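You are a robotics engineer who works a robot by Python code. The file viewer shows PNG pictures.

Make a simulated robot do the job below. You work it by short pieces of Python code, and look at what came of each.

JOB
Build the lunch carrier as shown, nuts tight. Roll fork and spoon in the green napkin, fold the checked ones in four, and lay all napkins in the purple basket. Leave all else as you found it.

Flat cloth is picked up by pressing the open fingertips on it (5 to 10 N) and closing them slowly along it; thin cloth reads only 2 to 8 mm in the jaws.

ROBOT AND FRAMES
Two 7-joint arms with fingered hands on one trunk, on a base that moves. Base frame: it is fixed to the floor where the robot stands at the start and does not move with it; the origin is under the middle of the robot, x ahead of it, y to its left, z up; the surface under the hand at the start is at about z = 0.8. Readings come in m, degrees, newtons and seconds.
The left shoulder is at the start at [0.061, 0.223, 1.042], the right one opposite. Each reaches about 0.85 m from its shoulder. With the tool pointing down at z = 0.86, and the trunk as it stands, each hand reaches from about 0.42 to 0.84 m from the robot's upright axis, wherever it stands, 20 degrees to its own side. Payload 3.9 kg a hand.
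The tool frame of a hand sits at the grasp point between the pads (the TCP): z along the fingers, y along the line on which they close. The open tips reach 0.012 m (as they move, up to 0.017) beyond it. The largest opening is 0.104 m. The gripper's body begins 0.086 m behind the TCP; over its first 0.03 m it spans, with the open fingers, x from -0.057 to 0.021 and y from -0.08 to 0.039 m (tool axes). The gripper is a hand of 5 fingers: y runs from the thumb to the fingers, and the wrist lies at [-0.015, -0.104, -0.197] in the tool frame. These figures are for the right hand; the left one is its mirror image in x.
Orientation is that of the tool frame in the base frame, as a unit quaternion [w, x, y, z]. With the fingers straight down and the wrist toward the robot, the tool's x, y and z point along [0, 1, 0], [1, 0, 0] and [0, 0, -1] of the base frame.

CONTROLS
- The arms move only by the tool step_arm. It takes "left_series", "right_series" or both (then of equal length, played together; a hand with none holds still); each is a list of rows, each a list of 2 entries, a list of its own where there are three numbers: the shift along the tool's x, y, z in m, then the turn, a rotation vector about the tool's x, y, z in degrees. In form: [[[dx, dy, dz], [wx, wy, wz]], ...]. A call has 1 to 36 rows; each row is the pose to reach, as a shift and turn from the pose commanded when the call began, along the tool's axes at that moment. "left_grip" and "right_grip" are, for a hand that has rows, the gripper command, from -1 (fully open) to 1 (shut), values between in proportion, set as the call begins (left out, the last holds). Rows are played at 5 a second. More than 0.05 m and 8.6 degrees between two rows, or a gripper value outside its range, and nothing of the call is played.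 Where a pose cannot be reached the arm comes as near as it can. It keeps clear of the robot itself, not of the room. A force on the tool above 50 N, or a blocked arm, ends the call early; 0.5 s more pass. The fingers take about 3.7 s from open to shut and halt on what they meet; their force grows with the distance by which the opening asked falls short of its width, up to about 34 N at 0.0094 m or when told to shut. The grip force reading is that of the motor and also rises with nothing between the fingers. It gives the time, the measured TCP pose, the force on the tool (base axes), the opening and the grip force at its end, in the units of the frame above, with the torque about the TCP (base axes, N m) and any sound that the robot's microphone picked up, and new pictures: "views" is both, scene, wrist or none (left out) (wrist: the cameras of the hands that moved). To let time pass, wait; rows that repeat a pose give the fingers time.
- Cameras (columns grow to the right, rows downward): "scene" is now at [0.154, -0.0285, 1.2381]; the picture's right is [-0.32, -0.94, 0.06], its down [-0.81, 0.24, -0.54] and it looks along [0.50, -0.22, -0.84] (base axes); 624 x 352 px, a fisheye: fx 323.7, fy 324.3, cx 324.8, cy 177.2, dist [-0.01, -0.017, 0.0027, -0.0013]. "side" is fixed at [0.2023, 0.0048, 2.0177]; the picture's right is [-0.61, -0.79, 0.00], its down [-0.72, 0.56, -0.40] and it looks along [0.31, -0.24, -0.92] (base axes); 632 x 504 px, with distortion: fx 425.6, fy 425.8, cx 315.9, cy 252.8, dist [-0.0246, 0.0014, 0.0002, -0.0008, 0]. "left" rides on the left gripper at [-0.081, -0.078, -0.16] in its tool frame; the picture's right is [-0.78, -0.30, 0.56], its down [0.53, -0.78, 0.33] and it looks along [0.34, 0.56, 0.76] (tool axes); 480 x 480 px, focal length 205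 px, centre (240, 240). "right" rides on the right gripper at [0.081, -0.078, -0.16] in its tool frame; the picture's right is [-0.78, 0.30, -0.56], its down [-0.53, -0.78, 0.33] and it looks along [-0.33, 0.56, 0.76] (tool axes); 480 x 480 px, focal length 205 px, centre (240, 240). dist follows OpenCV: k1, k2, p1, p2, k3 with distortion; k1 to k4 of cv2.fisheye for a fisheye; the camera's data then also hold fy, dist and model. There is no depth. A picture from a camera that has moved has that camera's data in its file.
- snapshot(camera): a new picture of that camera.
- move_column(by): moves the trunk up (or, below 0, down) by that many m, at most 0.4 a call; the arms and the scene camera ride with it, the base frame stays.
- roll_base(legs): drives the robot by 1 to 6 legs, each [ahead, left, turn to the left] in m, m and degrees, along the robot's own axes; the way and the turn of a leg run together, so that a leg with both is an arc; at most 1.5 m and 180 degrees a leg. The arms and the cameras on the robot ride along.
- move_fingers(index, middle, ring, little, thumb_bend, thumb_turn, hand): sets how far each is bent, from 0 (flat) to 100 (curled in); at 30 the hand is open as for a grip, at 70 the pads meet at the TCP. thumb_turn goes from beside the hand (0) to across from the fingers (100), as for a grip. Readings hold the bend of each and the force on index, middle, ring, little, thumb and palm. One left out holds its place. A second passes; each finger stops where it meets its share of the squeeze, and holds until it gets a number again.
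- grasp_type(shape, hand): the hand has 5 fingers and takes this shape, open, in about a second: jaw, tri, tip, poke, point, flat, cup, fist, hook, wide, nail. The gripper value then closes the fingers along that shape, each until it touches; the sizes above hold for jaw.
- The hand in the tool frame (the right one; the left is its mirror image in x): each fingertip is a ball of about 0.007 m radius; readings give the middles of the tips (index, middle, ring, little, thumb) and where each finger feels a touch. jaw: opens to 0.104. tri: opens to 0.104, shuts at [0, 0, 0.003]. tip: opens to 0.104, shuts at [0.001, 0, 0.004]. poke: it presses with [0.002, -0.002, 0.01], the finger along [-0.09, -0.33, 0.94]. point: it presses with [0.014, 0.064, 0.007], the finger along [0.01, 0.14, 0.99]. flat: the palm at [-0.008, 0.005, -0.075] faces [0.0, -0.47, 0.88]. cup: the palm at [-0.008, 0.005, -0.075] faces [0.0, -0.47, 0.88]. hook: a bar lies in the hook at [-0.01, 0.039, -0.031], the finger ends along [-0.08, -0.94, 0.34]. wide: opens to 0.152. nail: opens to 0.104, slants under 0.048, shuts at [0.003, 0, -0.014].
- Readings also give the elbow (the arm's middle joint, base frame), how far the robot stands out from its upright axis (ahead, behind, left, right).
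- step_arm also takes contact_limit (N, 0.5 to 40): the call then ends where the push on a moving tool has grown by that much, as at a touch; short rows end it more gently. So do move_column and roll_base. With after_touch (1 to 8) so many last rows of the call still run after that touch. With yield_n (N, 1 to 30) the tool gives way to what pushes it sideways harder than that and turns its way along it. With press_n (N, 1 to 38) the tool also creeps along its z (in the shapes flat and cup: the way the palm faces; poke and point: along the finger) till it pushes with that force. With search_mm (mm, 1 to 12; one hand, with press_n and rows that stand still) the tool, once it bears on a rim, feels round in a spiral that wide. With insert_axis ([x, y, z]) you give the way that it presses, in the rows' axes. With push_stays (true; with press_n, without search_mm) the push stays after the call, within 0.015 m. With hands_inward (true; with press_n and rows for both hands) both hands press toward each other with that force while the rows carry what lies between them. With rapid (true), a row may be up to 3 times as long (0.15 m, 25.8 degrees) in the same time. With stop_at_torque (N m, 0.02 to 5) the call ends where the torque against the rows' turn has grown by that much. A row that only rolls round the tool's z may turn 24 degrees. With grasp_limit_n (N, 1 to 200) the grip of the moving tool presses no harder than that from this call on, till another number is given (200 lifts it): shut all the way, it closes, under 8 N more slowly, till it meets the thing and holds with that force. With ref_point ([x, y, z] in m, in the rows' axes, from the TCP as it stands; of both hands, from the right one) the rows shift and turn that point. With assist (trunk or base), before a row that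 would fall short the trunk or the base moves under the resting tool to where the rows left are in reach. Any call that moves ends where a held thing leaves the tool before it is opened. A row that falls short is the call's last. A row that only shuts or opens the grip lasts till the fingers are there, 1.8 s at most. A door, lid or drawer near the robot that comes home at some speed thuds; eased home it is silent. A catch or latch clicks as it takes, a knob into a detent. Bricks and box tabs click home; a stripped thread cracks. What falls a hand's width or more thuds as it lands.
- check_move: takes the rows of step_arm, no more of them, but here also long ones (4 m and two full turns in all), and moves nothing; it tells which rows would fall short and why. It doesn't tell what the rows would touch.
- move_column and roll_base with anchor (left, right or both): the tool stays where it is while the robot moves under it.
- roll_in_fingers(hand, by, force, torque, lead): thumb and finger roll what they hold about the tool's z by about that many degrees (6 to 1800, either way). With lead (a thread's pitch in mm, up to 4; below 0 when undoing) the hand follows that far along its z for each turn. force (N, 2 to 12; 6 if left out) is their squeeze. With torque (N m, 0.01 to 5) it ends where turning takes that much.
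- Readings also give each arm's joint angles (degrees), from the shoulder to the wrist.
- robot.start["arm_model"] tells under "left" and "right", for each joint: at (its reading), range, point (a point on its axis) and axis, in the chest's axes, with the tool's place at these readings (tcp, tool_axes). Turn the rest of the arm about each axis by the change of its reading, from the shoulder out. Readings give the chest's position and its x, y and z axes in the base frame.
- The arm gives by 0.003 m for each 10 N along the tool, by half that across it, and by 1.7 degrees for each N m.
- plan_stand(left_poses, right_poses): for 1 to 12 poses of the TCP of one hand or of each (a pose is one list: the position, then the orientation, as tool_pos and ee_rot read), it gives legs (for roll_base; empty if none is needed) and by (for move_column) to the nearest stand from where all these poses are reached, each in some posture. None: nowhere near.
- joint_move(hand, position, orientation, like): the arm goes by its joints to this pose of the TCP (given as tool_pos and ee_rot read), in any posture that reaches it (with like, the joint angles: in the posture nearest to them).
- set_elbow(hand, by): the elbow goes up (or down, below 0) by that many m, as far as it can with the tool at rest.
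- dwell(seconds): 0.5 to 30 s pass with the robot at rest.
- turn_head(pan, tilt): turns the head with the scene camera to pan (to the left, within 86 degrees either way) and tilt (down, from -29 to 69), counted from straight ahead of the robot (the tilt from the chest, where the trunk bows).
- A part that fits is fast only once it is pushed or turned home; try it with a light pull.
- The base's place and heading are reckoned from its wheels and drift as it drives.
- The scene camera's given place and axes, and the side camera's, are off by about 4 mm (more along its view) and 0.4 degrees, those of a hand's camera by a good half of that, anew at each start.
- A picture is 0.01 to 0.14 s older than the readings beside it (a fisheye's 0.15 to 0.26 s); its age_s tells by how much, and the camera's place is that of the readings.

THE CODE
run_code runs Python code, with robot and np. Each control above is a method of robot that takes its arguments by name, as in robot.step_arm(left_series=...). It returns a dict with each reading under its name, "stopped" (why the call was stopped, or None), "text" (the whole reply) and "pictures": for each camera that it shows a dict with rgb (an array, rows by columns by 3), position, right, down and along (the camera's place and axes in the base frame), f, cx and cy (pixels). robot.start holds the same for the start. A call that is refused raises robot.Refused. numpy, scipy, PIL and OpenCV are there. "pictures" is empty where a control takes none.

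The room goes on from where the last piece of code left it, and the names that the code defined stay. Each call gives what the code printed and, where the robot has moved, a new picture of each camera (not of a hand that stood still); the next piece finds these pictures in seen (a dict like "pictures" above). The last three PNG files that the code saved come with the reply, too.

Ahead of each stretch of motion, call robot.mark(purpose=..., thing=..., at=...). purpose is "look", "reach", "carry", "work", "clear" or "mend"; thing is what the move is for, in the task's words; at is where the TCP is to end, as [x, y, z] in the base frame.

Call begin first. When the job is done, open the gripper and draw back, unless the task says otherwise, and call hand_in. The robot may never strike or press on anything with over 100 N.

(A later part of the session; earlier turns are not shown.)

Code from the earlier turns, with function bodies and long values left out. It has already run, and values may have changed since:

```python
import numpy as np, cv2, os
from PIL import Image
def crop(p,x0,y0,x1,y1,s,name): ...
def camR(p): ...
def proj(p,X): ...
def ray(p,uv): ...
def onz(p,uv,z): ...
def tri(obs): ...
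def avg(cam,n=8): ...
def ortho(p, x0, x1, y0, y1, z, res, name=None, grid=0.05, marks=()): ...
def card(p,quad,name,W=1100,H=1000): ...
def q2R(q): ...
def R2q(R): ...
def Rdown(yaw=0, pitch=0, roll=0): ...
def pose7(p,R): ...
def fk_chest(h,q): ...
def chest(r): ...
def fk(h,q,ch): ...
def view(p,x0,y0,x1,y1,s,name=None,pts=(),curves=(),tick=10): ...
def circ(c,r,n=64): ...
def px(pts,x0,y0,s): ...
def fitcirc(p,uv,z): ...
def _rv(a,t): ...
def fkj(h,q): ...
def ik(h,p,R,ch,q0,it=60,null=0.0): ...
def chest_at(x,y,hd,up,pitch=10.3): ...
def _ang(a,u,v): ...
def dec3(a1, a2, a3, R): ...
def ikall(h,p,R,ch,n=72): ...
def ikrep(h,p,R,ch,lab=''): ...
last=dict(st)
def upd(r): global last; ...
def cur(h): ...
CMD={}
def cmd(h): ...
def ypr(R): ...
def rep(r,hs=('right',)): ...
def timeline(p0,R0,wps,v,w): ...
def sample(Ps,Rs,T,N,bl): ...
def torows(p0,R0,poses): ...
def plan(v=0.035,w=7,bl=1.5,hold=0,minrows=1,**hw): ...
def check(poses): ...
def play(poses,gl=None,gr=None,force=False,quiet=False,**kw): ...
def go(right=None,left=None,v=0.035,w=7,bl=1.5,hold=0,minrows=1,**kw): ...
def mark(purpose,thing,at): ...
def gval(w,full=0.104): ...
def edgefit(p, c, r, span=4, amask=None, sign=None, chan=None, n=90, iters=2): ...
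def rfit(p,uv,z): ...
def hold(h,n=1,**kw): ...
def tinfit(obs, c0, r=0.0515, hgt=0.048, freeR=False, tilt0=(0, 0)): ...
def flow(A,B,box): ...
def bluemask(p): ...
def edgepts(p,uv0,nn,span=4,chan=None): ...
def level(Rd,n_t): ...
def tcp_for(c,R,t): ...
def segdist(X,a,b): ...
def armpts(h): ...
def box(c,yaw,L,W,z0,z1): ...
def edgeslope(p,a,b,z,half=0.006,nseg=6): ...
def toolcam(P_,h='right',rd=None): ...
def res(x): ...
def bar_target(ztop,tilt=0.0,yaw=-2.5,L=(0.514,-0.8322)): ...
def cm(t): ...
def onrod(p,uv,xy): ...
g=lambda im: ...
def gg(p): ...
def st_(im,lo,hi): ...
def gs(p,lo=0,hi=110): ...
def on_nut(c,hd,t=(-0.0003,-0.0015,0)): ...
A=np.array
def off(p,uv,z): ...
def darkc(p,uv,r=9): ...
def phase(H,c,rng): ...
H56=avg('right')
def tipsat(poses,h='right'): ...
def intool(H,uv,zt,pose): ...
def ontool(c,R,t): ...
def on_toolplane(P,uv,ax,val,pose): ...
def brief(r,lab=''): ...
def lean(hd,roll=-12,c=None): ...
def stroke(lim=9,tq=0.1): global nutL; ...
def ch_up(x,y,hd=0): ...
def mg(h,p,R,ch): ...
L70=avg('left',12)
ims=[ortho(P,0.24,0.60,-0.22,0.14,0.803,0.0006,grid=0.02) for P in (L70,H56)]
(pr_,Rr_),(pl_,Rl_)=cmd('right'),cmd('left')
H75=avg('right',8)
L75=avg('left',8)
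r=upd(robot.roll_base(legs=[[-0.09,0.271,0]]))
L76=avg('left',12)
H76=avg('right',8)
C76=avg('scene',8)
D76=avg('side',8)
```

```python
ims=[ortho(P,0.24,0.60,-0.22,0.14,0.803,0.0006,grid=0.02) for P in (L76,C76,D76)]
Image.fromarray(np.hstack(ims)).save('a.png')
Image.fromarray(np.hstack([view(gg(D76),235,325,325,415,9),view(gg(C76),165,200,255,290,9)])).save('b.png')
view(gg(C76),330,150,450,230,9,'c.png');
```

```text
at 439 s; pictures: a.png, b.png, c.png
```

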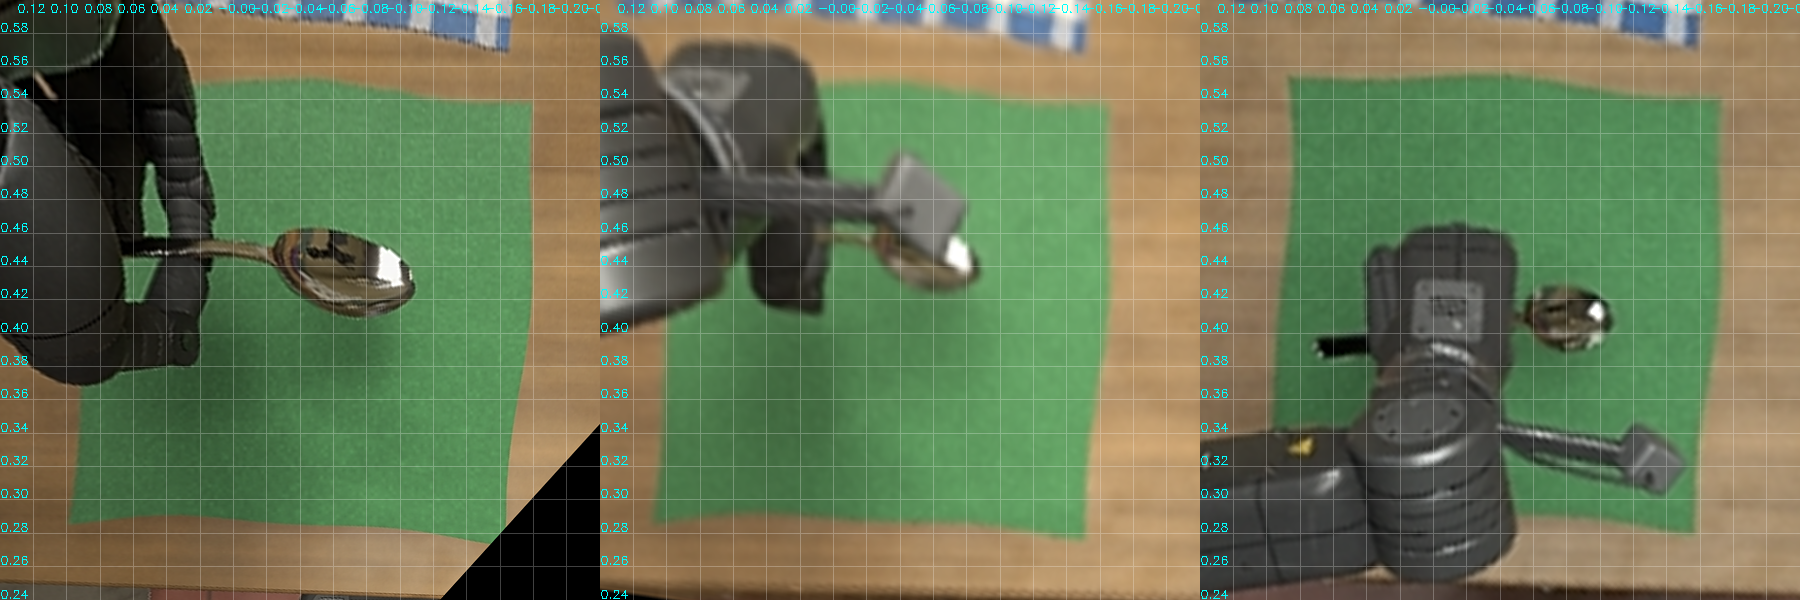

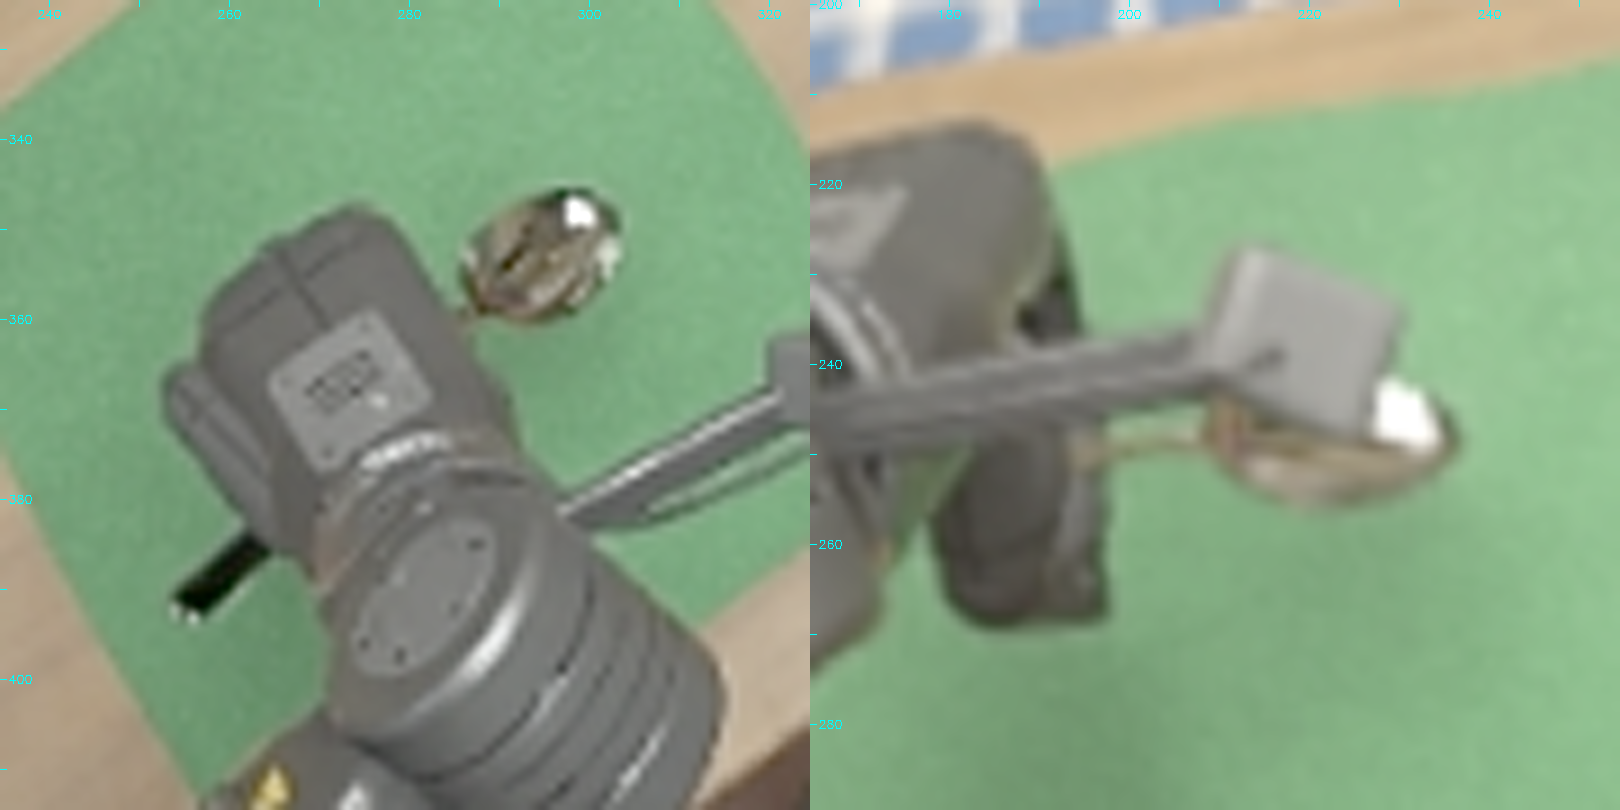

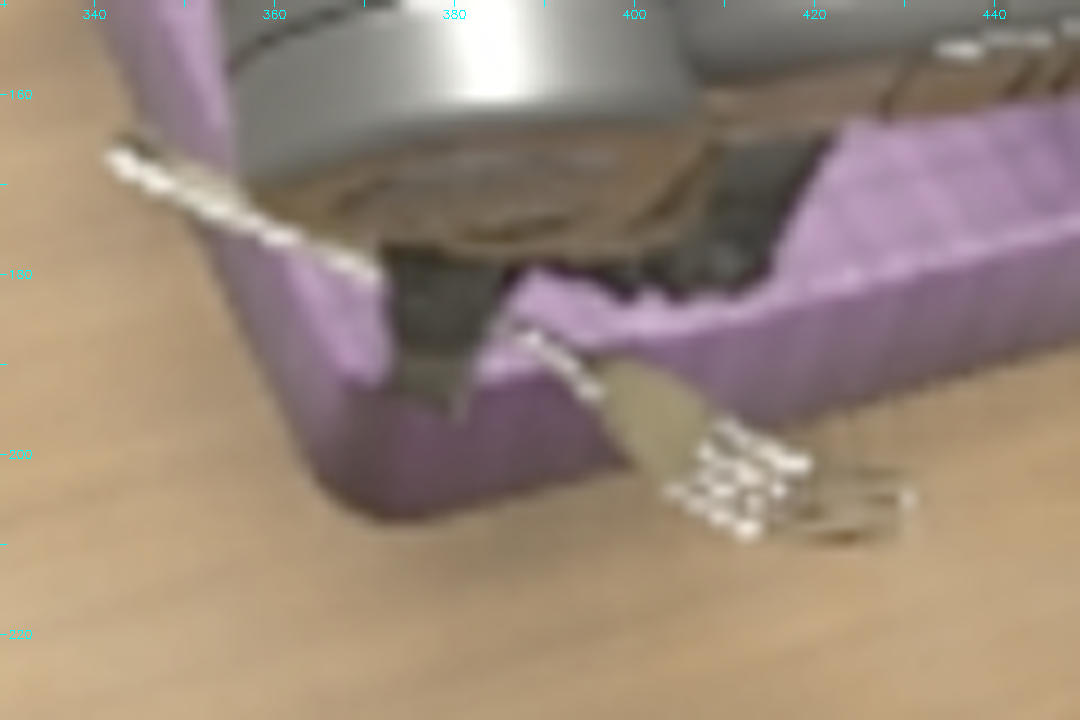

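```python
def shifted(P,d): q=dict(P); q['position']=A(P['position'])+A(d); return q
Dc=shifted(D76,[-0.003,-0.007,0]); Cc=shifted(C76,[0,-0.013,0])
tipS,e=tri([(L76,A([320.5,228.])),(Dc,A([302.,347.5])),(Cc,A([236.5,248.]))]); print(tipS,e)
neckS,e=tri([(L76,A([261.,252.])),(Dc,A([287.,358.7])),(Cc,A([208.5,247.7]))]); print(neckS,e)
d=ray(Dc,A([255.5,392.])); ts_=np.linspace(0.9,1.3,801); X=A(Dc['position'])+ts_[:,None]*d; e=np.linalg.norm(X-tipS,axis=1)
ends=[X[i] for i in np.where(np.diff(np.sign(e-0.19))!=0)[0]]; print(ends)
pl=cur('left'); print('tool',pl[1].T@(tipS-pl[0]),pl[1].T@(neckS-pl[0]),[pl[1].T@(x-pl[0]) for x in ends])
pr=cur('right')
hF,e=tri([(H76,A([137.5,225.])),(Cc,A([341.8,166.]))]); print(hF,e,pr[1].T@(hF-pr[0]))
d=ray(Cc,A([430.,206.])); X=A(Cc['position'])+np.linspace(0.3,0.7,801)[:,None]*d; e=np.linalg.norm(X-hF,axis=1)
print([pr[1].T@(X[i]-pr[0]) for i in np.where(np.diff(np.sign(e-0.193))!=0)[0]],e.min())
```

```text
[ 0.3947 -0.107   0.8689] [array([-0.5, -2.3]), array([-0. ,  0.1]), array([-0.1,  1. ])]
[ 0.3891 -0.0564  0.9049] [array([ 1.8, -3.3]), array([0.2, 0.1]), array([-1.5,  0.9])]
[array([0.362 , 0.0516, 0.9686]), array([0.3911, 0.0612, 0.7811])]
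tool [-0.0824  0.0172  0.0274] [-0.0324  0.0088 -0.0088] [array([ 0.0735, -0.0244, -0.0731]), array([0.0858, 0.004 , 0.1143])]
[ 0.4643 -0.3453  0.9487] [array([ 3.5, -0.9]), array([-1.1,  0.4])] [ 0.0911 -0.0114 -0.0192]
[array([-0.0999, -0.0182, -0.0457]), array([-0.0956,  0.0282,  0.0092])] 0.18959374648613078
at 439 s; pictures: none, as the robot has not moved
```

```python
Rl=Rdown(-17.5,0,-10); piv=A([-0.003,0,-0.022])
def Lat(x,y,z,R=Rl): return (A([x,y,z])-R@piv,R)
mark('carry','spoon',Lat(0.372,-0.040,0.826)[0])
r=go(left=[Lat(0.373,-0.044,0.87),(*Lat(0.372,-0.046,0.845),0.008),(*Lat(0.372,-0.040,0.826),0.005)],v=0.015,w=4,contact_limit=2)
L77=avg('left',8); C77=avg('scene',6); D77=avg('side',6)
Image.fromarray(np.hstack([ortho(P,0.24,0.50,-0.20,0.12,0.81,0.0006,grid=0.02) for P in (L77,shifted(D77,[-0.003,-0.007,0]))])).save('a.png')
```

```text
t 443.3 stopped: None
   * right_touch : [[0.0022, -0.0005, -0.0086], None, None, None, [0.0042, -0.0068, -0.0096]]
   * left joints allow a turn about the tool's z of : [40.0, -120.0]
  left [0.3719, -0.0413, 0.8039] ypr [-17.5  -0.1  -9.8] F [-0.3, -0.3, -0.1] M [0.04, 0.0, 0.03] w 0.0 gf 3.1
     ff [0.1, 0.0, 0.0, 0.0, 0.0, 0.1] q [45.7, 46.1, -78.8, 118.8, 23.7, -58.0, 66.6] elb [0.175, 0.316, 1.034]
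at 443 s; pictures: scene, left, side, a.png
```

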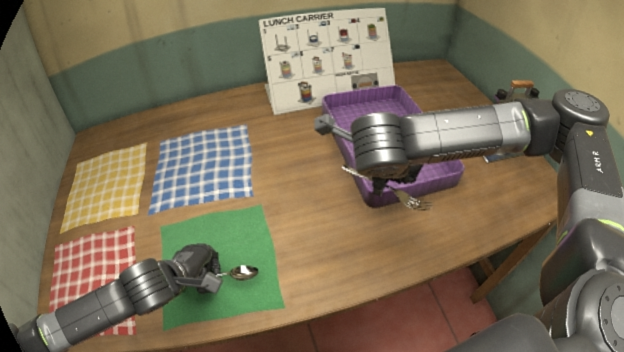

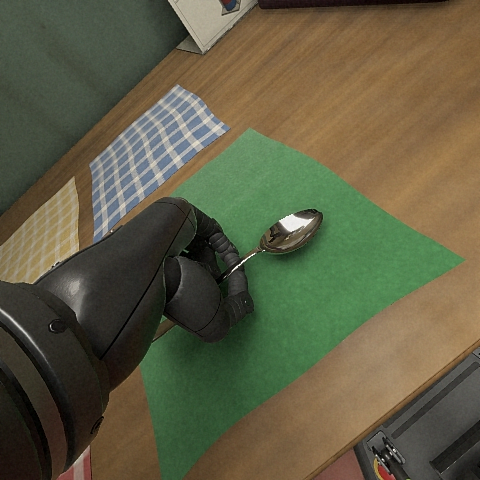

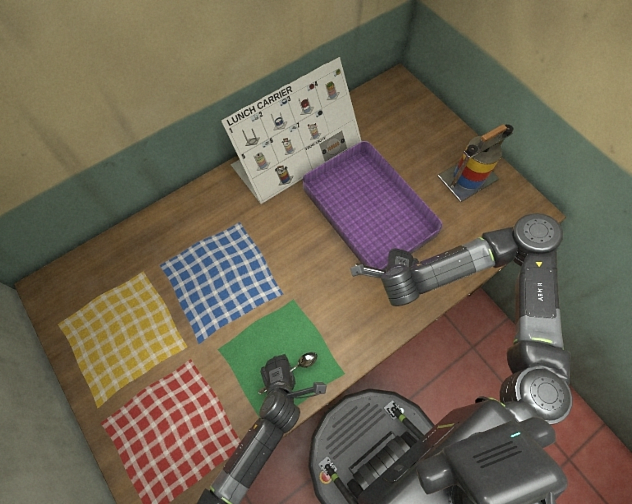

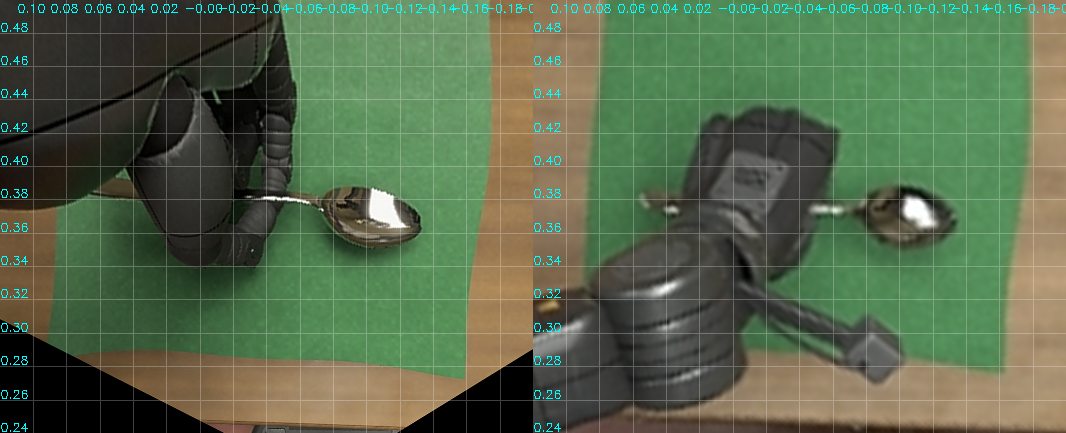

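```python
mark('clear','spoon',[0.40,0.17,0.91])
r=hold('left',1,gl=gval(0.032),quiet=True); print(r['left_grip_width'],r['left_fingertips'],r['left_ft_force'])
pl_,Rl_=cmd('left')
r=go(left=[(pl_+[0,0,0.04],Rl_)],v=0.012,quiet=True); print(r['left_ft_force'])
ch=chest(last); ikrep('left',A([0.42,0.17,0.90]),Rdown(-15),ch)
Rfk=Rdown(-8.3,0,-8); pf=A([0.003,-0.003,-0.009])
def Fat(x,y,z): return (A([x,y,z])-Rfk@pf,Rfk)
mark('carry','fork',Fat(0.376,-0.028,0.826)[0])
P=plan(left=[(A([0.39,0.05,0.89]),Rdown(-16)),(A([0.42,0.17,0.90]),Rdown(-15))],right=[(A([0.39,-0.30,0.915]),Rdown(-35,0,-3)),(A([0.38,-0.12,0.885]),Rfk),(*Fat(0.376,-0.030,0.855),0.015)],v=0.022,w=6)
print(len(P['left']),check(P))
r=play(P)
H78=avg('right',8); D78=avg('side',6)
Image.fromarray(np.hstack([ortho(P,0.24,0.50,-0.20,0.12,0.81,0.0005,grid=0.02) for P in (H78,shifted(D78,[-0.003,-0.007,0]))])).save('a.png')
```

```text
0.0324 [[-0.002, 0.0231, -0.0138], [0.0081, -0.004, -0.0476], [0.0248, -0.0068, -0.0559], [0.0372, -0.008, -0.0621], [-0.0015, -0.0237, -0.0152]] [-0.2, -0.4, 0.2]
[-0.1, -0.3, 0.1]
    45 mg 25 [ 81.  75. -99. 119.  52. -45.  44.] elb [0.11 0.41 1.18] range y [-0.02  0.41] z [0.9  1.37]
21 every row is in reach
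t 451.6 stopped: None
   * right_touch : [[0.0024, 0.0001, -0.0088], None, None, None, [0.0028, -0.0063, -0.0098]]
   * left joints allow a turn about the tool's z of : [200.0, -130.0]
   * right joints allow a turn about the tool's z of : [60.0, -180.0]
  left [0.4205, 0.1692, 0.9001] ypr [-15.2  -0.1  -0.2] F [0.0, -0.2, 0.0] M [0.01, 0.01, 0.0] w 0.0324 gf 0.1
     ff [0.0, 0.0, 0.0, 0.1, 0.0, 0.1] q [57.3, 74.1, -72.1, 118.6, 52.8, -50.3, 38.7] elb [0.097, 0.404, 1.15]
  right [0.3785, -0.0343, 0.8466] ypr [-8.4  0.  -8. ] F [-0.4, 0.0, -0.3] M [0.02, -0.05, 0.0] w 0.0 gf 4.8
     ff [7.8, 0.1, 0.0, 0.0, 4.5, 0.1] q [72.3, -4.7, -101.1, 91.8, 37.5, -99.8, 104.9] elb [0.308, -0.306, 1.096]
at 452 s; pictures: scene, right, left, side, a.png
```

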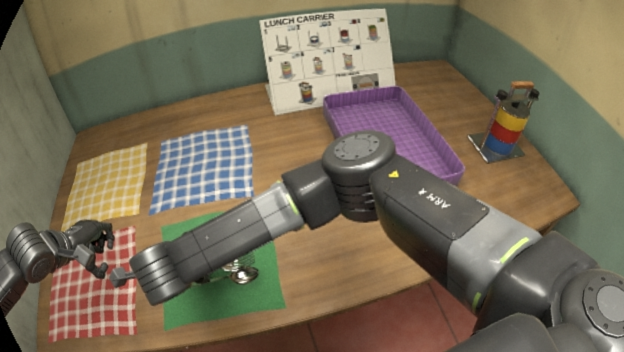

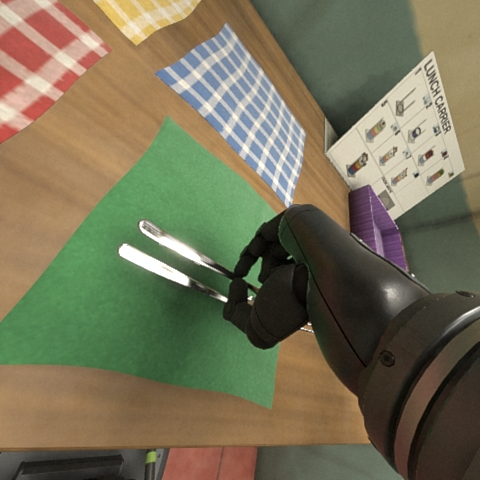

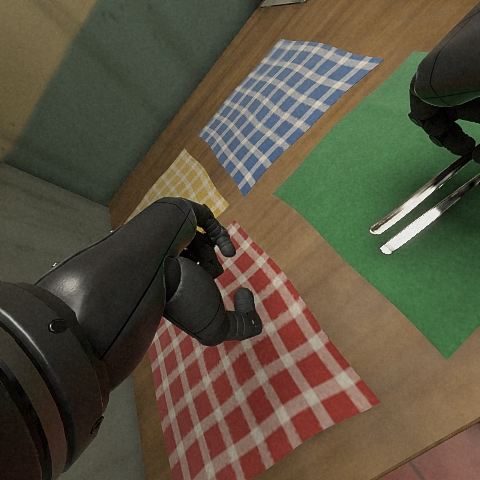

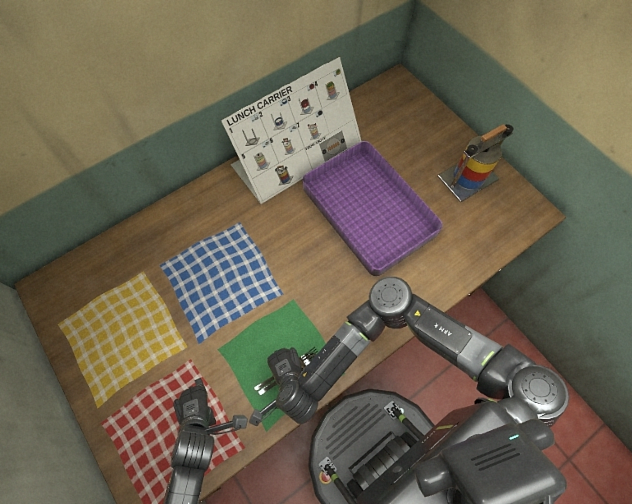

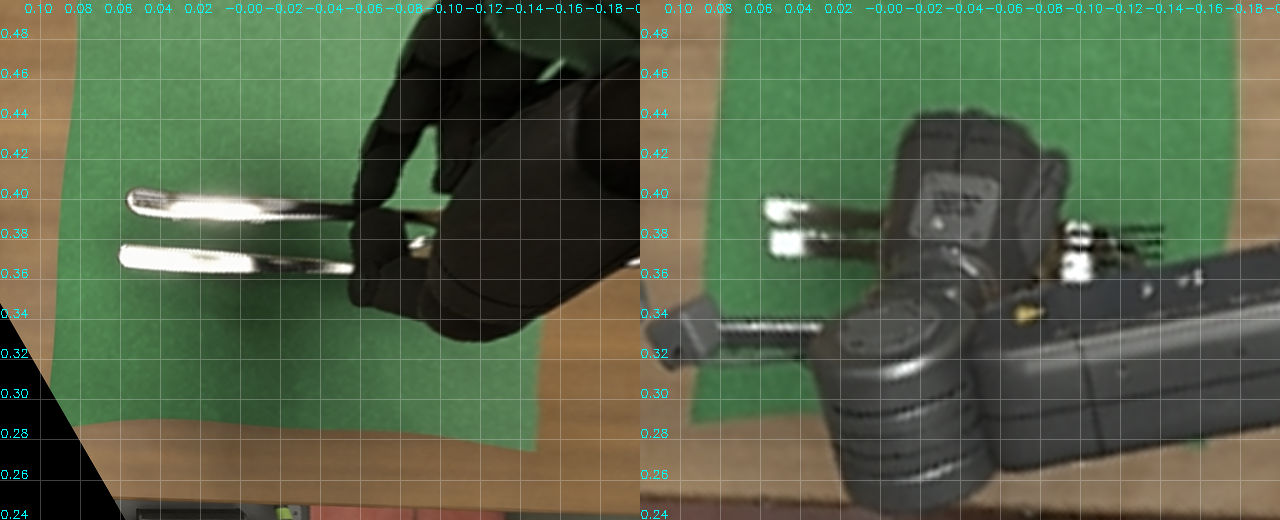

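```python
r=go(right=[Fat(0.374,-0.030,0.835),(*Fat(0.374,-0.030,0.823),0.004)],v=0.008,contact_limit=1.5)
H79=avg('right',6); L79=avg('left',6)
mark('clear','fork',[0.35,-0.14,0.89])
r=hold('right',1,gr=gval(0.032),quiet=True); print(r['right_grip_width'],r['right_ft_force'],r['right_finger forces'])
pr_,Rr_=cmd('right')
r=go(right=[(pr_+[0,0,0.03],Rr_,0.012),(A([0.37,-0.10,0.885]),Rdown(0,0,-3)),(A([0.35,-0.17,0.895]),Rdown(5))],v=0.025)
H80=avg('right',8); L80=avg('left',8); D80=avg('side',6)
Image.fromarray(np.hstack([ortho(P,0.24,0.50,-0.20,0.12,0.81,0.0005,grid=0.02) for P in (H80,shifted(D80,[-0.003,-0.007,0]))])).save('a.png')
```

```text
t 453.6 stopped: None
   * right_touch : [[0.0019, 0.0002, -0.0087], None, None, None, [0.0035, -0.0058, -0.0089]]
   * right joints allow a turn about the tool's z of : [50.0, -180.0]
  right [0.3766, -0.0349, 0.8149] ypr [-8.4  0.  -8. ] F [-0.9, -0.1, -0.4] M [0.03, -0.14, 0.0] w 0.0 gf 4.6
     ff [8.0, 0.1, 0.0, 0.0, 4.7, 0.0] q [61.5, -3.8, -95.6, 89.0, 25.6, -101.3, 98.2] elb [0.284, -0.311, 1.042]
0.032 [-0.6, -0.1, -0.1] [0.0, 0.0, 0.0, 0.1, 0.0, 0.0]
t 458.1 stopped: None
   * right joints allow a turn about the tool's z of : [80.0, -250.0]
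  right [0.3501, -0.17, 0.8949] ypr [ 4.9 -0.2  0. ] F [-0.4, -0.1, 0.1] M [0.02, -0.06, -0.02] w 0.032 gf 0.0
     ff [0.0, 0.0, 0.1, 0.0, 0.0, 0.0] q [67.0, 29.6, -90.3, 128.2, 28.9, -94.3, 90.3] elb [0.27, -0.497, 1.084]
at 458 s; pictures: scene, right, side, a.png
```

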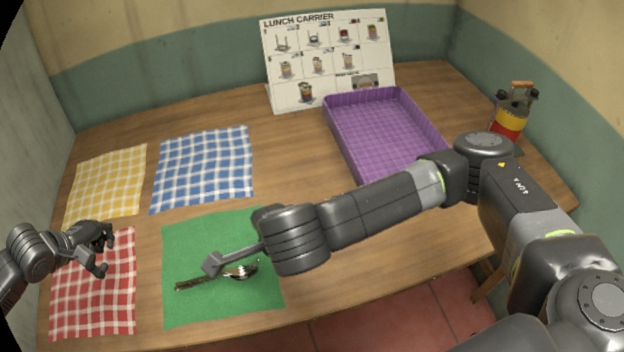

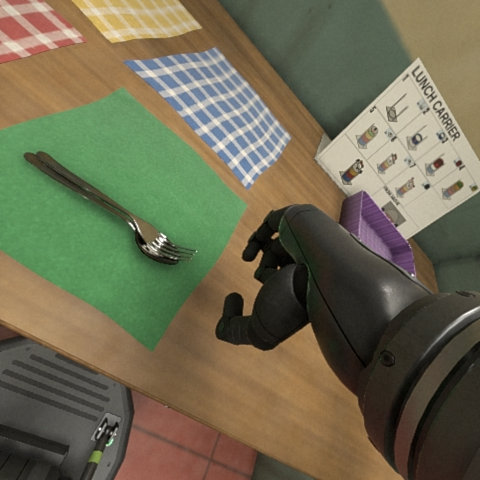

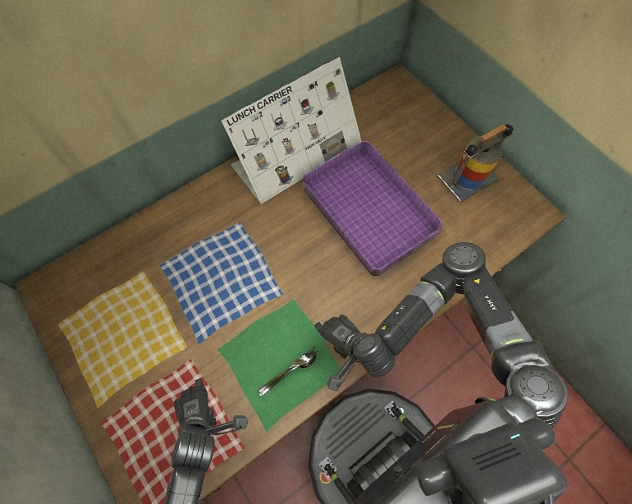

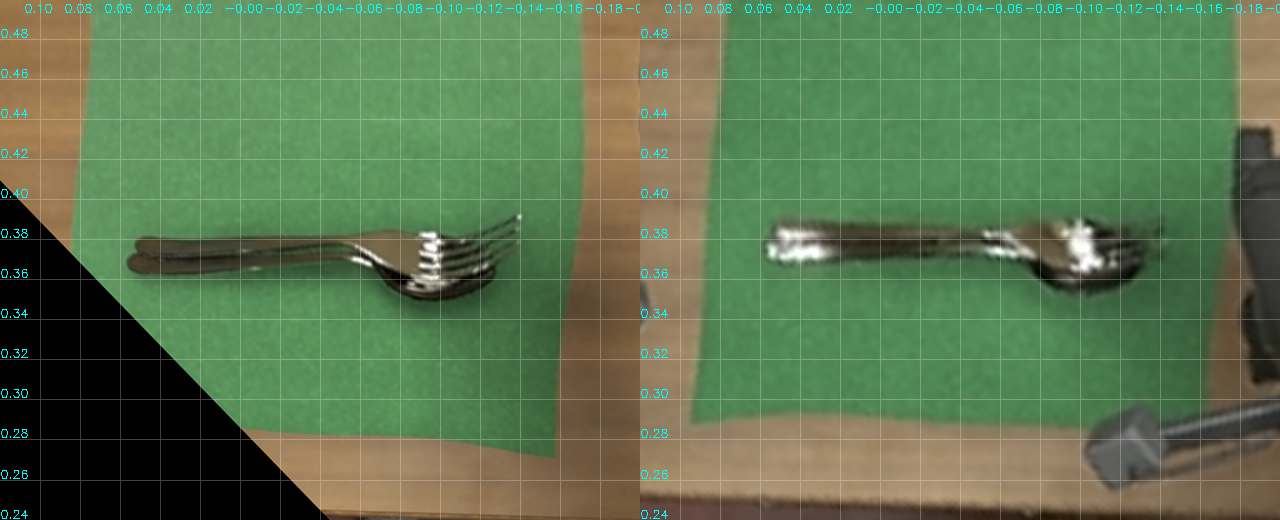

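```python
ch=chest(last)
cl=A([0.2855,0.096]); cr=A([0.273,-0.160])
def corner_pose(c,hd,z,d=0.034):
    u=A([np.cos(np.radians(hd)),np.sin(np.radians(hd))]); return (np.r_[c+d*u,z],Rdown(hd))
for hl,hr in ((-48,42),(-40,35)):
    ikrep('left',*corner_pose(cl,hl,0.812),ch,'L%d'%hl); ikrep('right',*corner_pose(cr,hr,0.812),ch,'R%d'%hr)
r=upd(robot.grasp_type(shape='jaw',hand='left')); r=upd(robot.grasp_type(shape='jaw',hand='right'))
PL=corner_pose(cl,-45,0.812); PR=corner_pose(cr,40,0.812)
P=plan(left=[(PL[0]+[0.02,0.02,0.06],Rdown(-38)),(PL[0]+[0,0,0.018],PL[1],0.012)],right=[(PR[0]+[0.01,-0.005,0.06],Rdown(32)),(PR[0]+[0,0,0.018],PR[1],0.012)],v=0.02,w=5)
print(len(P['left']),tipsat(P),tipsat(P,'left'))
mark('reach','green napkin',PR[0])
r=play(P,gl=gval(0.03),gr=gval(0.03),grasp_limit_n=14)
print(r['left_fingertips'],r['right_fingertips'])
H81=avg('right',8); L81=avg('left',8)
tips=lambda h:[cur(h)[0]+cur(h)[1]@A(t) for t in last[h+'_fingertips']]
Image.fromarray(np.hstack([view(gg(H81),130,170,330,400,4,pts=[[t[0],t[1],0.803] for t in tips('right')]),view(gg(L81),150,170,350,400,4,pts=[[t[0],t[1],0.803] for t in tips('left')])])).save('a.png')
```

```text
L-48 30 mg 18 [ -6.   3.  11. 126.  35. -96. -46.] elb [-0.02  0.12  0.88] range y [-0.01  0.4 ] z [0.88 1.2 ]
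   R42 34 mg 19 [  75.   30. -117.  125.   19.  -58.   79.] elb [ 0.28 -0.5   1.12] range y [-0.52 -0.23] z [0.88 1.25]
   L-40 30 mg 16 [ -6.  -4.  15. 128.  27. -96. -47.] elb [-0.02  0.08  0.88] range y [-0.01  0.4 ] z [0.88 1.2 ]
   R35 34 mg 19 [  75.   28. -117.  125.   18.  -64.   86.] elb [ 0.28 -0.49  1.11] range y [-0.52 -0.23] z [0.88 1.25]
12 (array([0.0012, 0.0004, 0.0002]), ['every row is in reach']) (array([ 0.0001, -0.0014, -0.0001]), ['every row is in reach'])
t 463.0 stopped: None
   * left joints allow a turn about the tool's z of : [230.0, -90.0]
   * right joints allow a turn about the tool's z of : [100.0, -50.0]
  left [0.3085, 0.0705, 0.83] ypr [-45.2   0.1  -0. ] F [-0.2, -0.2, -0.1] M [0.0, -0.01, 0.01] w 0.0293 gf 0.1
     ff [0.0, 0.1, 0.0, 0.0, 0.0, 0.0] q [49.1, 71.9, -83.2, 129.5, 41.8, -38.5, 26.2] elb [0.095, 0.399, 1.125]
  right [0.2991, -0.1385, 0.8299] ypr [39.8 -0.3 -0.1] F [-0.3, -0.7, 0.0] M [0.1, -0.05, 0.01] w 0.0316 gf 0.0
     ff [0.0, 0.0, 0.0, 0.0, 0.0, 0.0] q [64.5, 33.1, -101.8, 127.0, 22.3, -66.3, 67.4] elb [0.254, -0.516, 1.073]
[[-0.0062, 0.0221, 0.004], [0.0114, 0.0217, 0.004], [0.0275, 0.0232, 0.0005], [0.0426, 0.0252, -0.0124], [0.0003, -0.023, 0.0029]] [[0.0059, 0.022, 0.0036], [-0.011, 0.023, 0.0039], [-0.0266, 0.0229, 0.0003], [-0.042, 0.0253, -0.0123], [0.0, -0.0234, 0.0027]]
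at 463 s; pictures: scene, right, left, side, a.png
```

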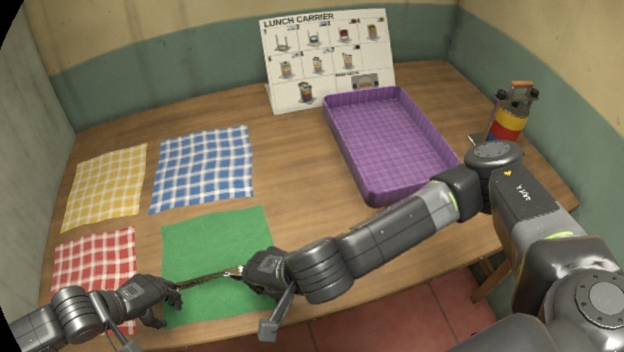

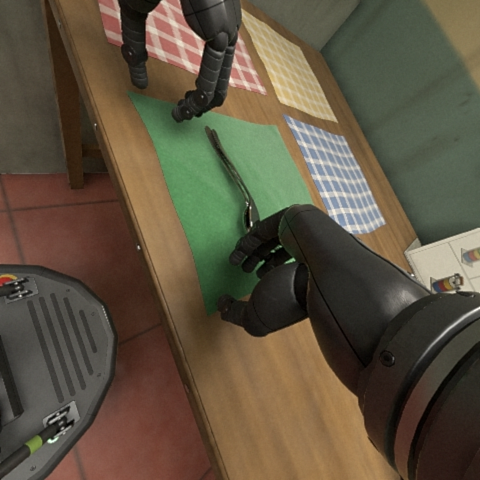

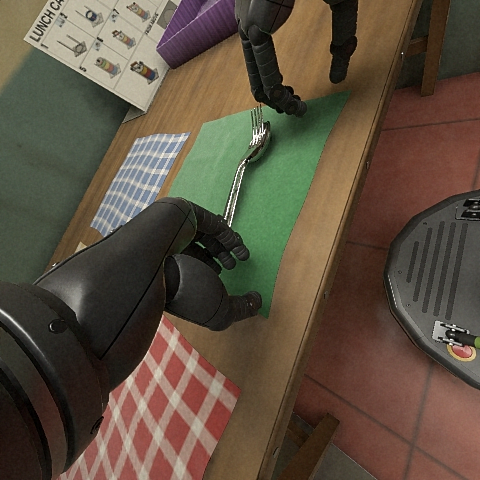

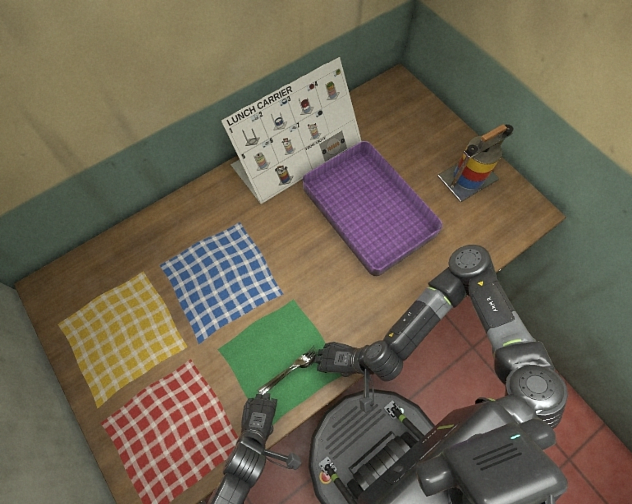

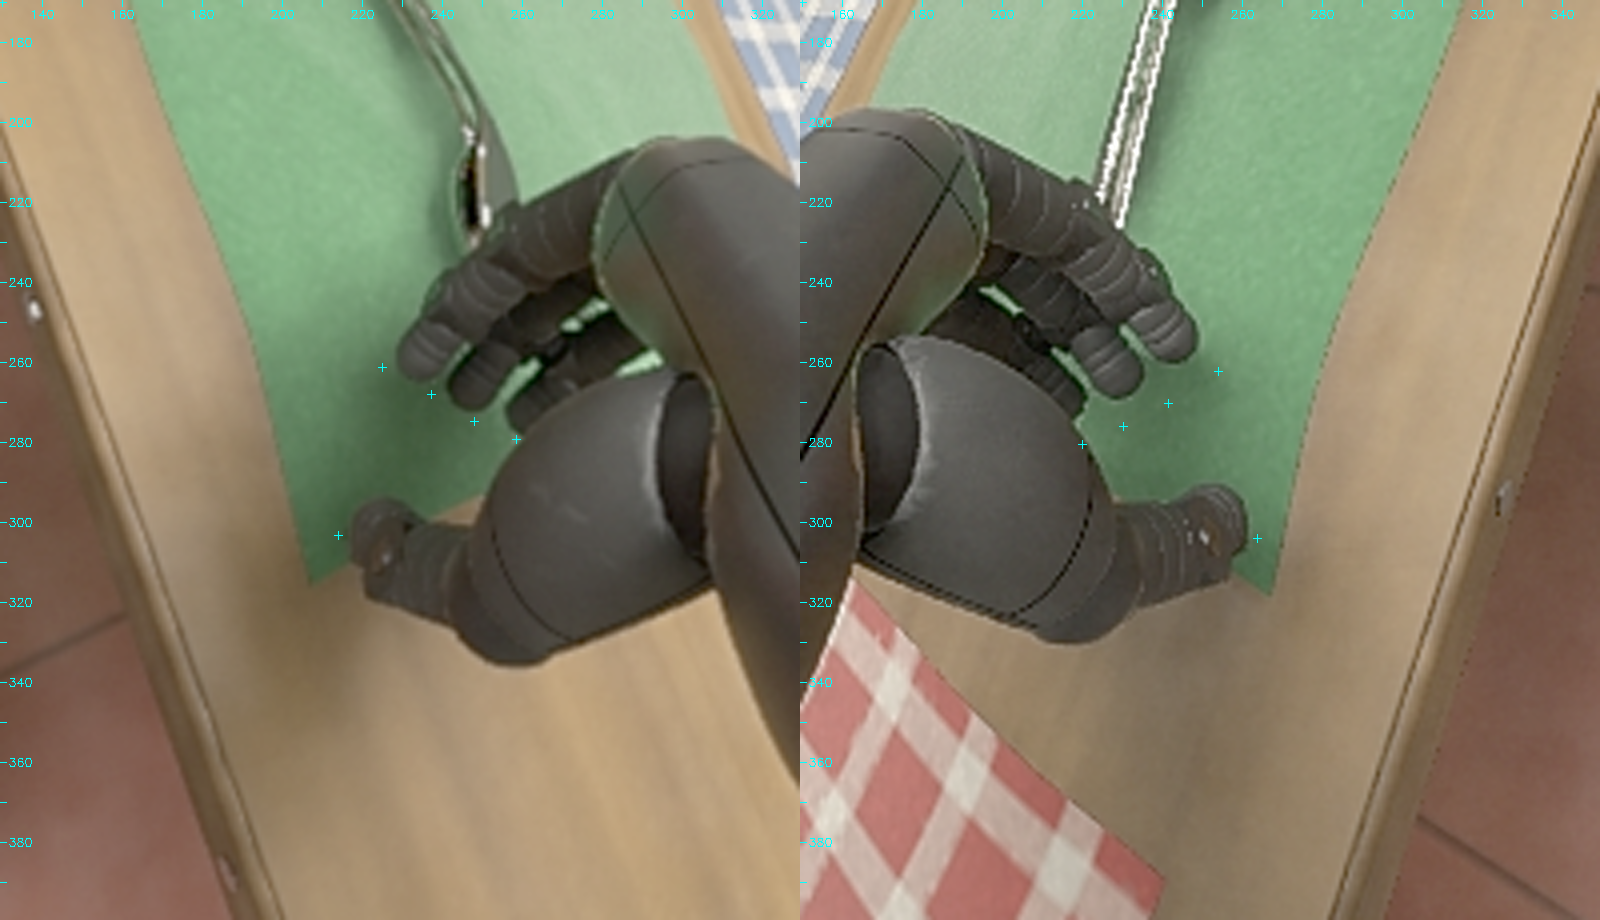

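```python
both=lambda n:{h:[cmd(h)]*n for h in ('left','right')}
r=go(left=[(PL[0]+[0,0,0.004],PL[1])],right=[(PR[0]+[0,0,0.004],PR[1])],v=0.006,quiet=True)
print(r['left_ft_force'],r['right_ft_force'])
r=play(both(5),press_n=6,force=True)
r=play(both(6),press_n=6,force=True,gl=1,gr=1,grasp_limit_n=14)
print(r['left_fingertips'],r['right_fingertips'])
H82=avg('right',8); L82=avg('left',8)
Image.fromarray(np.hstack([view(gg(H82),130,170,330,400,4),view(gg(L82),150,170,350,400,4)])).save('a.png')
```

```text
[-0.1, -0.2, 0.1] [-0.3, 0.1, -0.1]
t 465.9 stopped: None
   * left_mean force : [-0.31, 0.24, 4.48]
   * right_mean force : [-0.23, -0.6, 4.7]
   * right_touch : [[0.0102, 0.0218, 0.0118], None, None, None, None]
   * left joints allow a turn about the tool's z of : [230.0, -90.0]
   * right joints allow a turn about the tool's z of : [60.0, -50.0]
  left [0.3092, 0.07, 0.8121] ypr [-45.2   0.1  -0. ] F [-0.7, -0.6, 5.3] M [-0.06, -0.02, -0.01] w 0.0316 gf 0.1
     ff [0.0, 0.0, 0.0, 0.1, 0.1, 0.0] q [46.9, 70.4, -83.6, 127.0, 39.3, -36.7, 26.6] elb [0.097, 0.396, 1.116]
  right [0.2993, -0.1379, 0.8122] ypr [39.7 -0.1 -0. ] F [-0.1, -0.7, 6.8] M [0.07, -0.09, -0.07] w 0.0289 gf 0.1
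     ff [1.5, 0.0, 0.0, 0.1, 0.2, 0.1] q [62.2, 32.8, -102.4, 124.6, 19.6, -64.6, 67.3] elb [0.249, -0.514, 1.062]
t 472.1 stopped: None
   * left_mean force : [-0.03, -0.39, 6.13]
   * right_mean force : [-1.45, -0.69, 6.02]
   * left joints allow a turn about the tool's z of : [230.0, -90.0]
   * right joints allow a turn about the tool's z of : [60.0, -50.0]
  left [0.3089, 0.0702, 0.8116] ypr [-45.2   0.5  -0.1] F [-0.1, -0.3, 6.1] M [-0.05, -0.01, 0.01] w 0.0 gf 14.0
     ff [0.0, 0.1, 0.0, 0.0, 0.0, 0.0] q [46.6, 70.5, -83.5, 126.9, 39.0, -36.3, 26.8] elb [0.096, 0.396, 1.116]
  right [0.2985, -0.1376, 0.8122] ypr [39.9  0.3  0.1] F [-1.6, -0.7, 6.1] M [0.1, -0.07, 0.0] w 0.0 gf 13.8
     ff [0.0, 0.0, 0.0, 0.0, 0.0, 0.0] q [61.9, 33.1, -102.4, 124.8, 19.1, -64.2, 67.3] elb [0.248, -0.516, 1.062]
[[-0.0073, 0.0109, 0.0038], [0.01, -0.0021, 0.0028], [0.0274, -0.0011, 0.0007], [0.043, 0.0008, -0.0129], [-0.0005, 0.0027, 0.002]] [[0.0061, 0.0101, 0.0032], [-0.0104, -0.0025, 0.0027], [-0.0281, 0.0002, 0.0006], [-0.0431, 0.0018, -0.0111], [0.0013, 0.0031, 0.0022]]
at 472 s; pictures: scene, right, left, side, a.png
```

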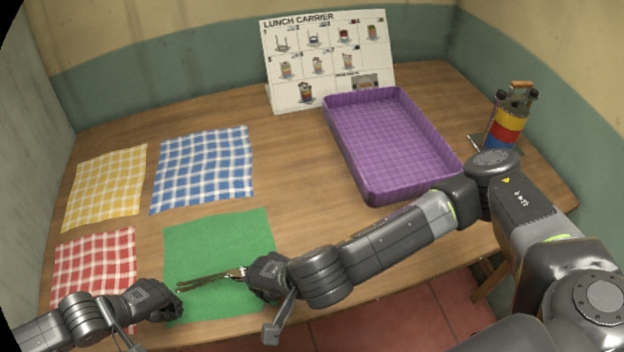

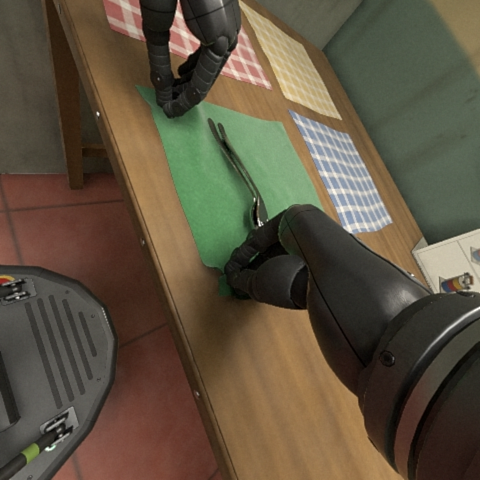

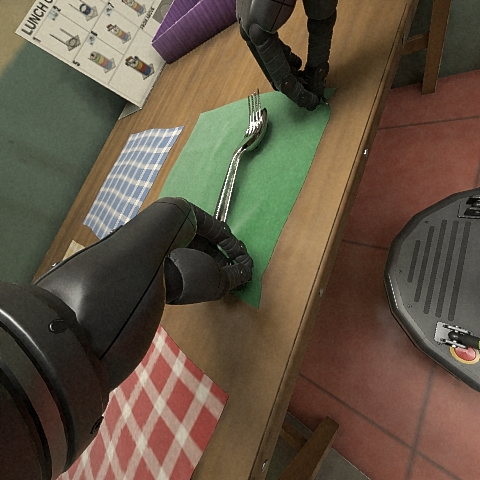

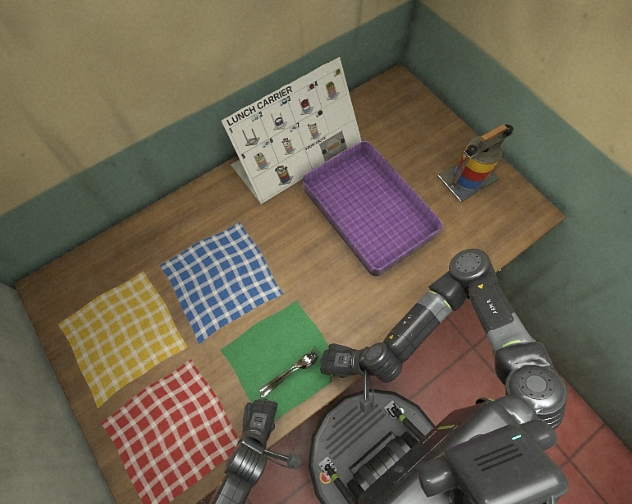

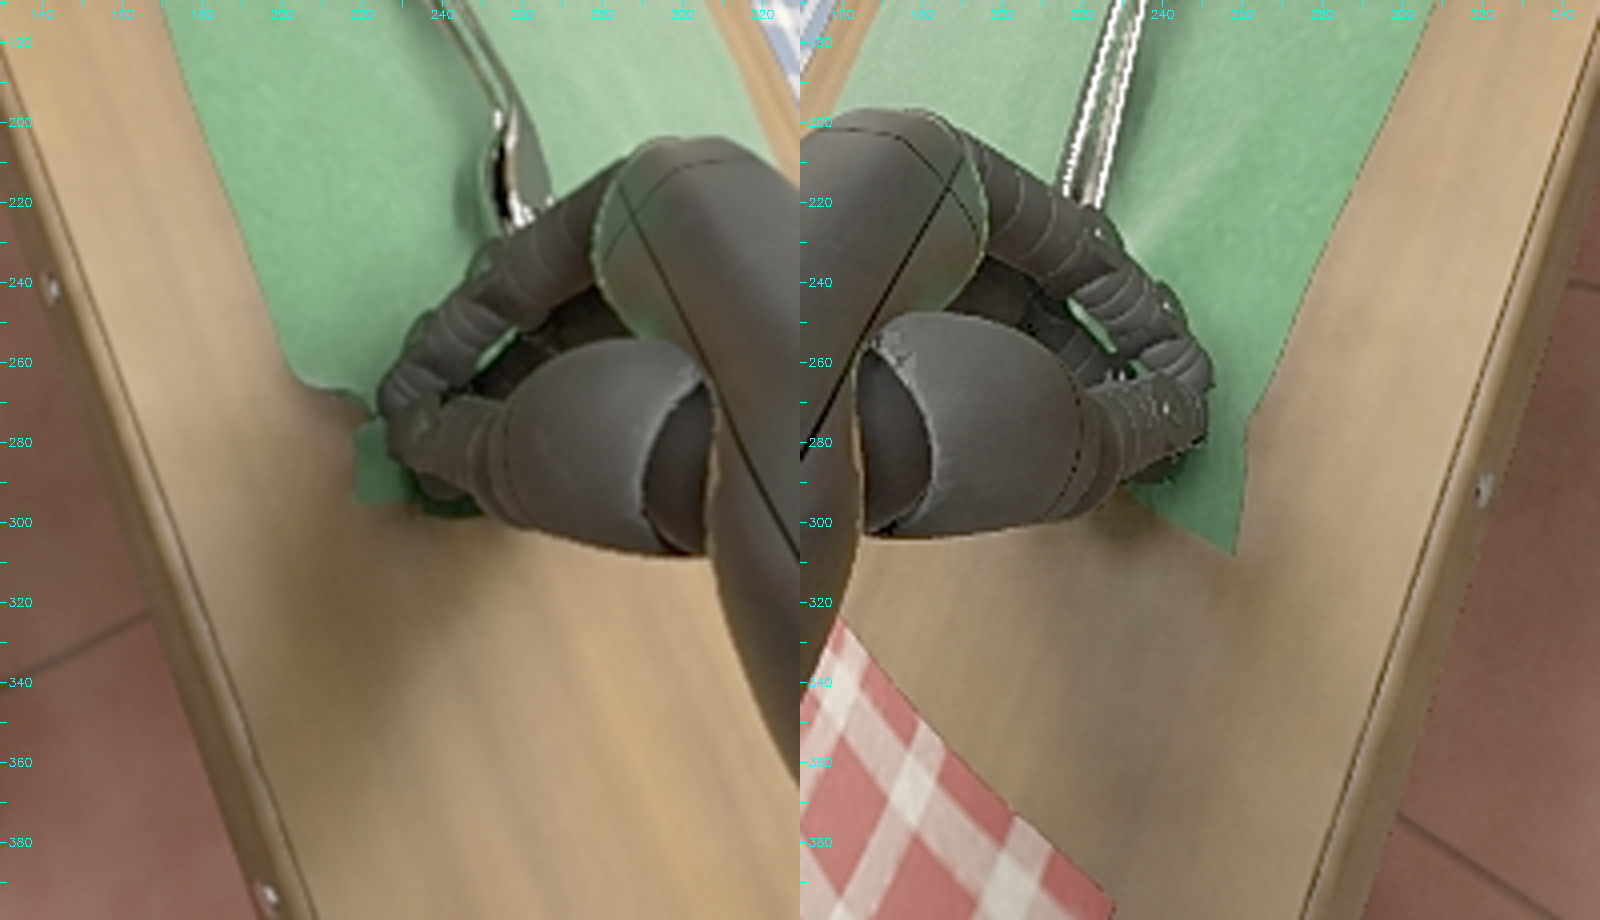

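```python
CMD.clear()
(pr_,Rr_),(pl_,Rl_)=cur('right'),cur('left')
mark('work','green napkin',[0.40,-0.147,0.835])
r=go(left=[(pl_+[0.002,0,0.022],Rl_)],right=[(pr_+[0.002,0,0.022],Rr_)],v=0.007)
H83=avg('right',8); L83=avg('left',8)
Image.fromarray(np.vstack([np.hstack([view(gg(H83),130,170,330,370,4),view(gg(L83),150,170,350,370,4)]),np.hstack([view(gg(H83),100,40,300,200,4),view(gg(L83),190,40,390,200,4)])])).save('a.png')
```

```text
t 473.8 stopped: None
   * left joints allow a turn about the tool's z of : [220.0, -90.0]
   * right joints allow a turn about the tool's z of : [100.0, -50.0]
  right [0.3008, -0.1381, 0.8312] ypr [39.8 -0.   0. ] F [-1.1, -0.3, -0.1] M [0.05, -0.16, -0.06] w 0.0 gf 3.1
     ff [0.0, 0.0, 0.1, 0.1, 0.0, 0.0] q [63.9, 33.4, -100.9, 127.0, 22.3, -66.3, 66.6] elb [0.252, -0.517, 1.071]
  left [0.3116, 0.0708, 0.8315] ypr [-45.2   0.1  -0. ] F [-0.1, -0.2, -0.1] M [0.0, -0.01, 0.01] w 0.0 gf 3.1
     ff [0.0, 0.0, 0.0, 0.0, 0.1, 0.1] q [49.0, 71.7, -82.5, 129.2, 42.8, -38.7, 25.4] elb [0.095, 0.399, 1.125]
at 474 s; pictures: scene, right, left, side, a.png
```

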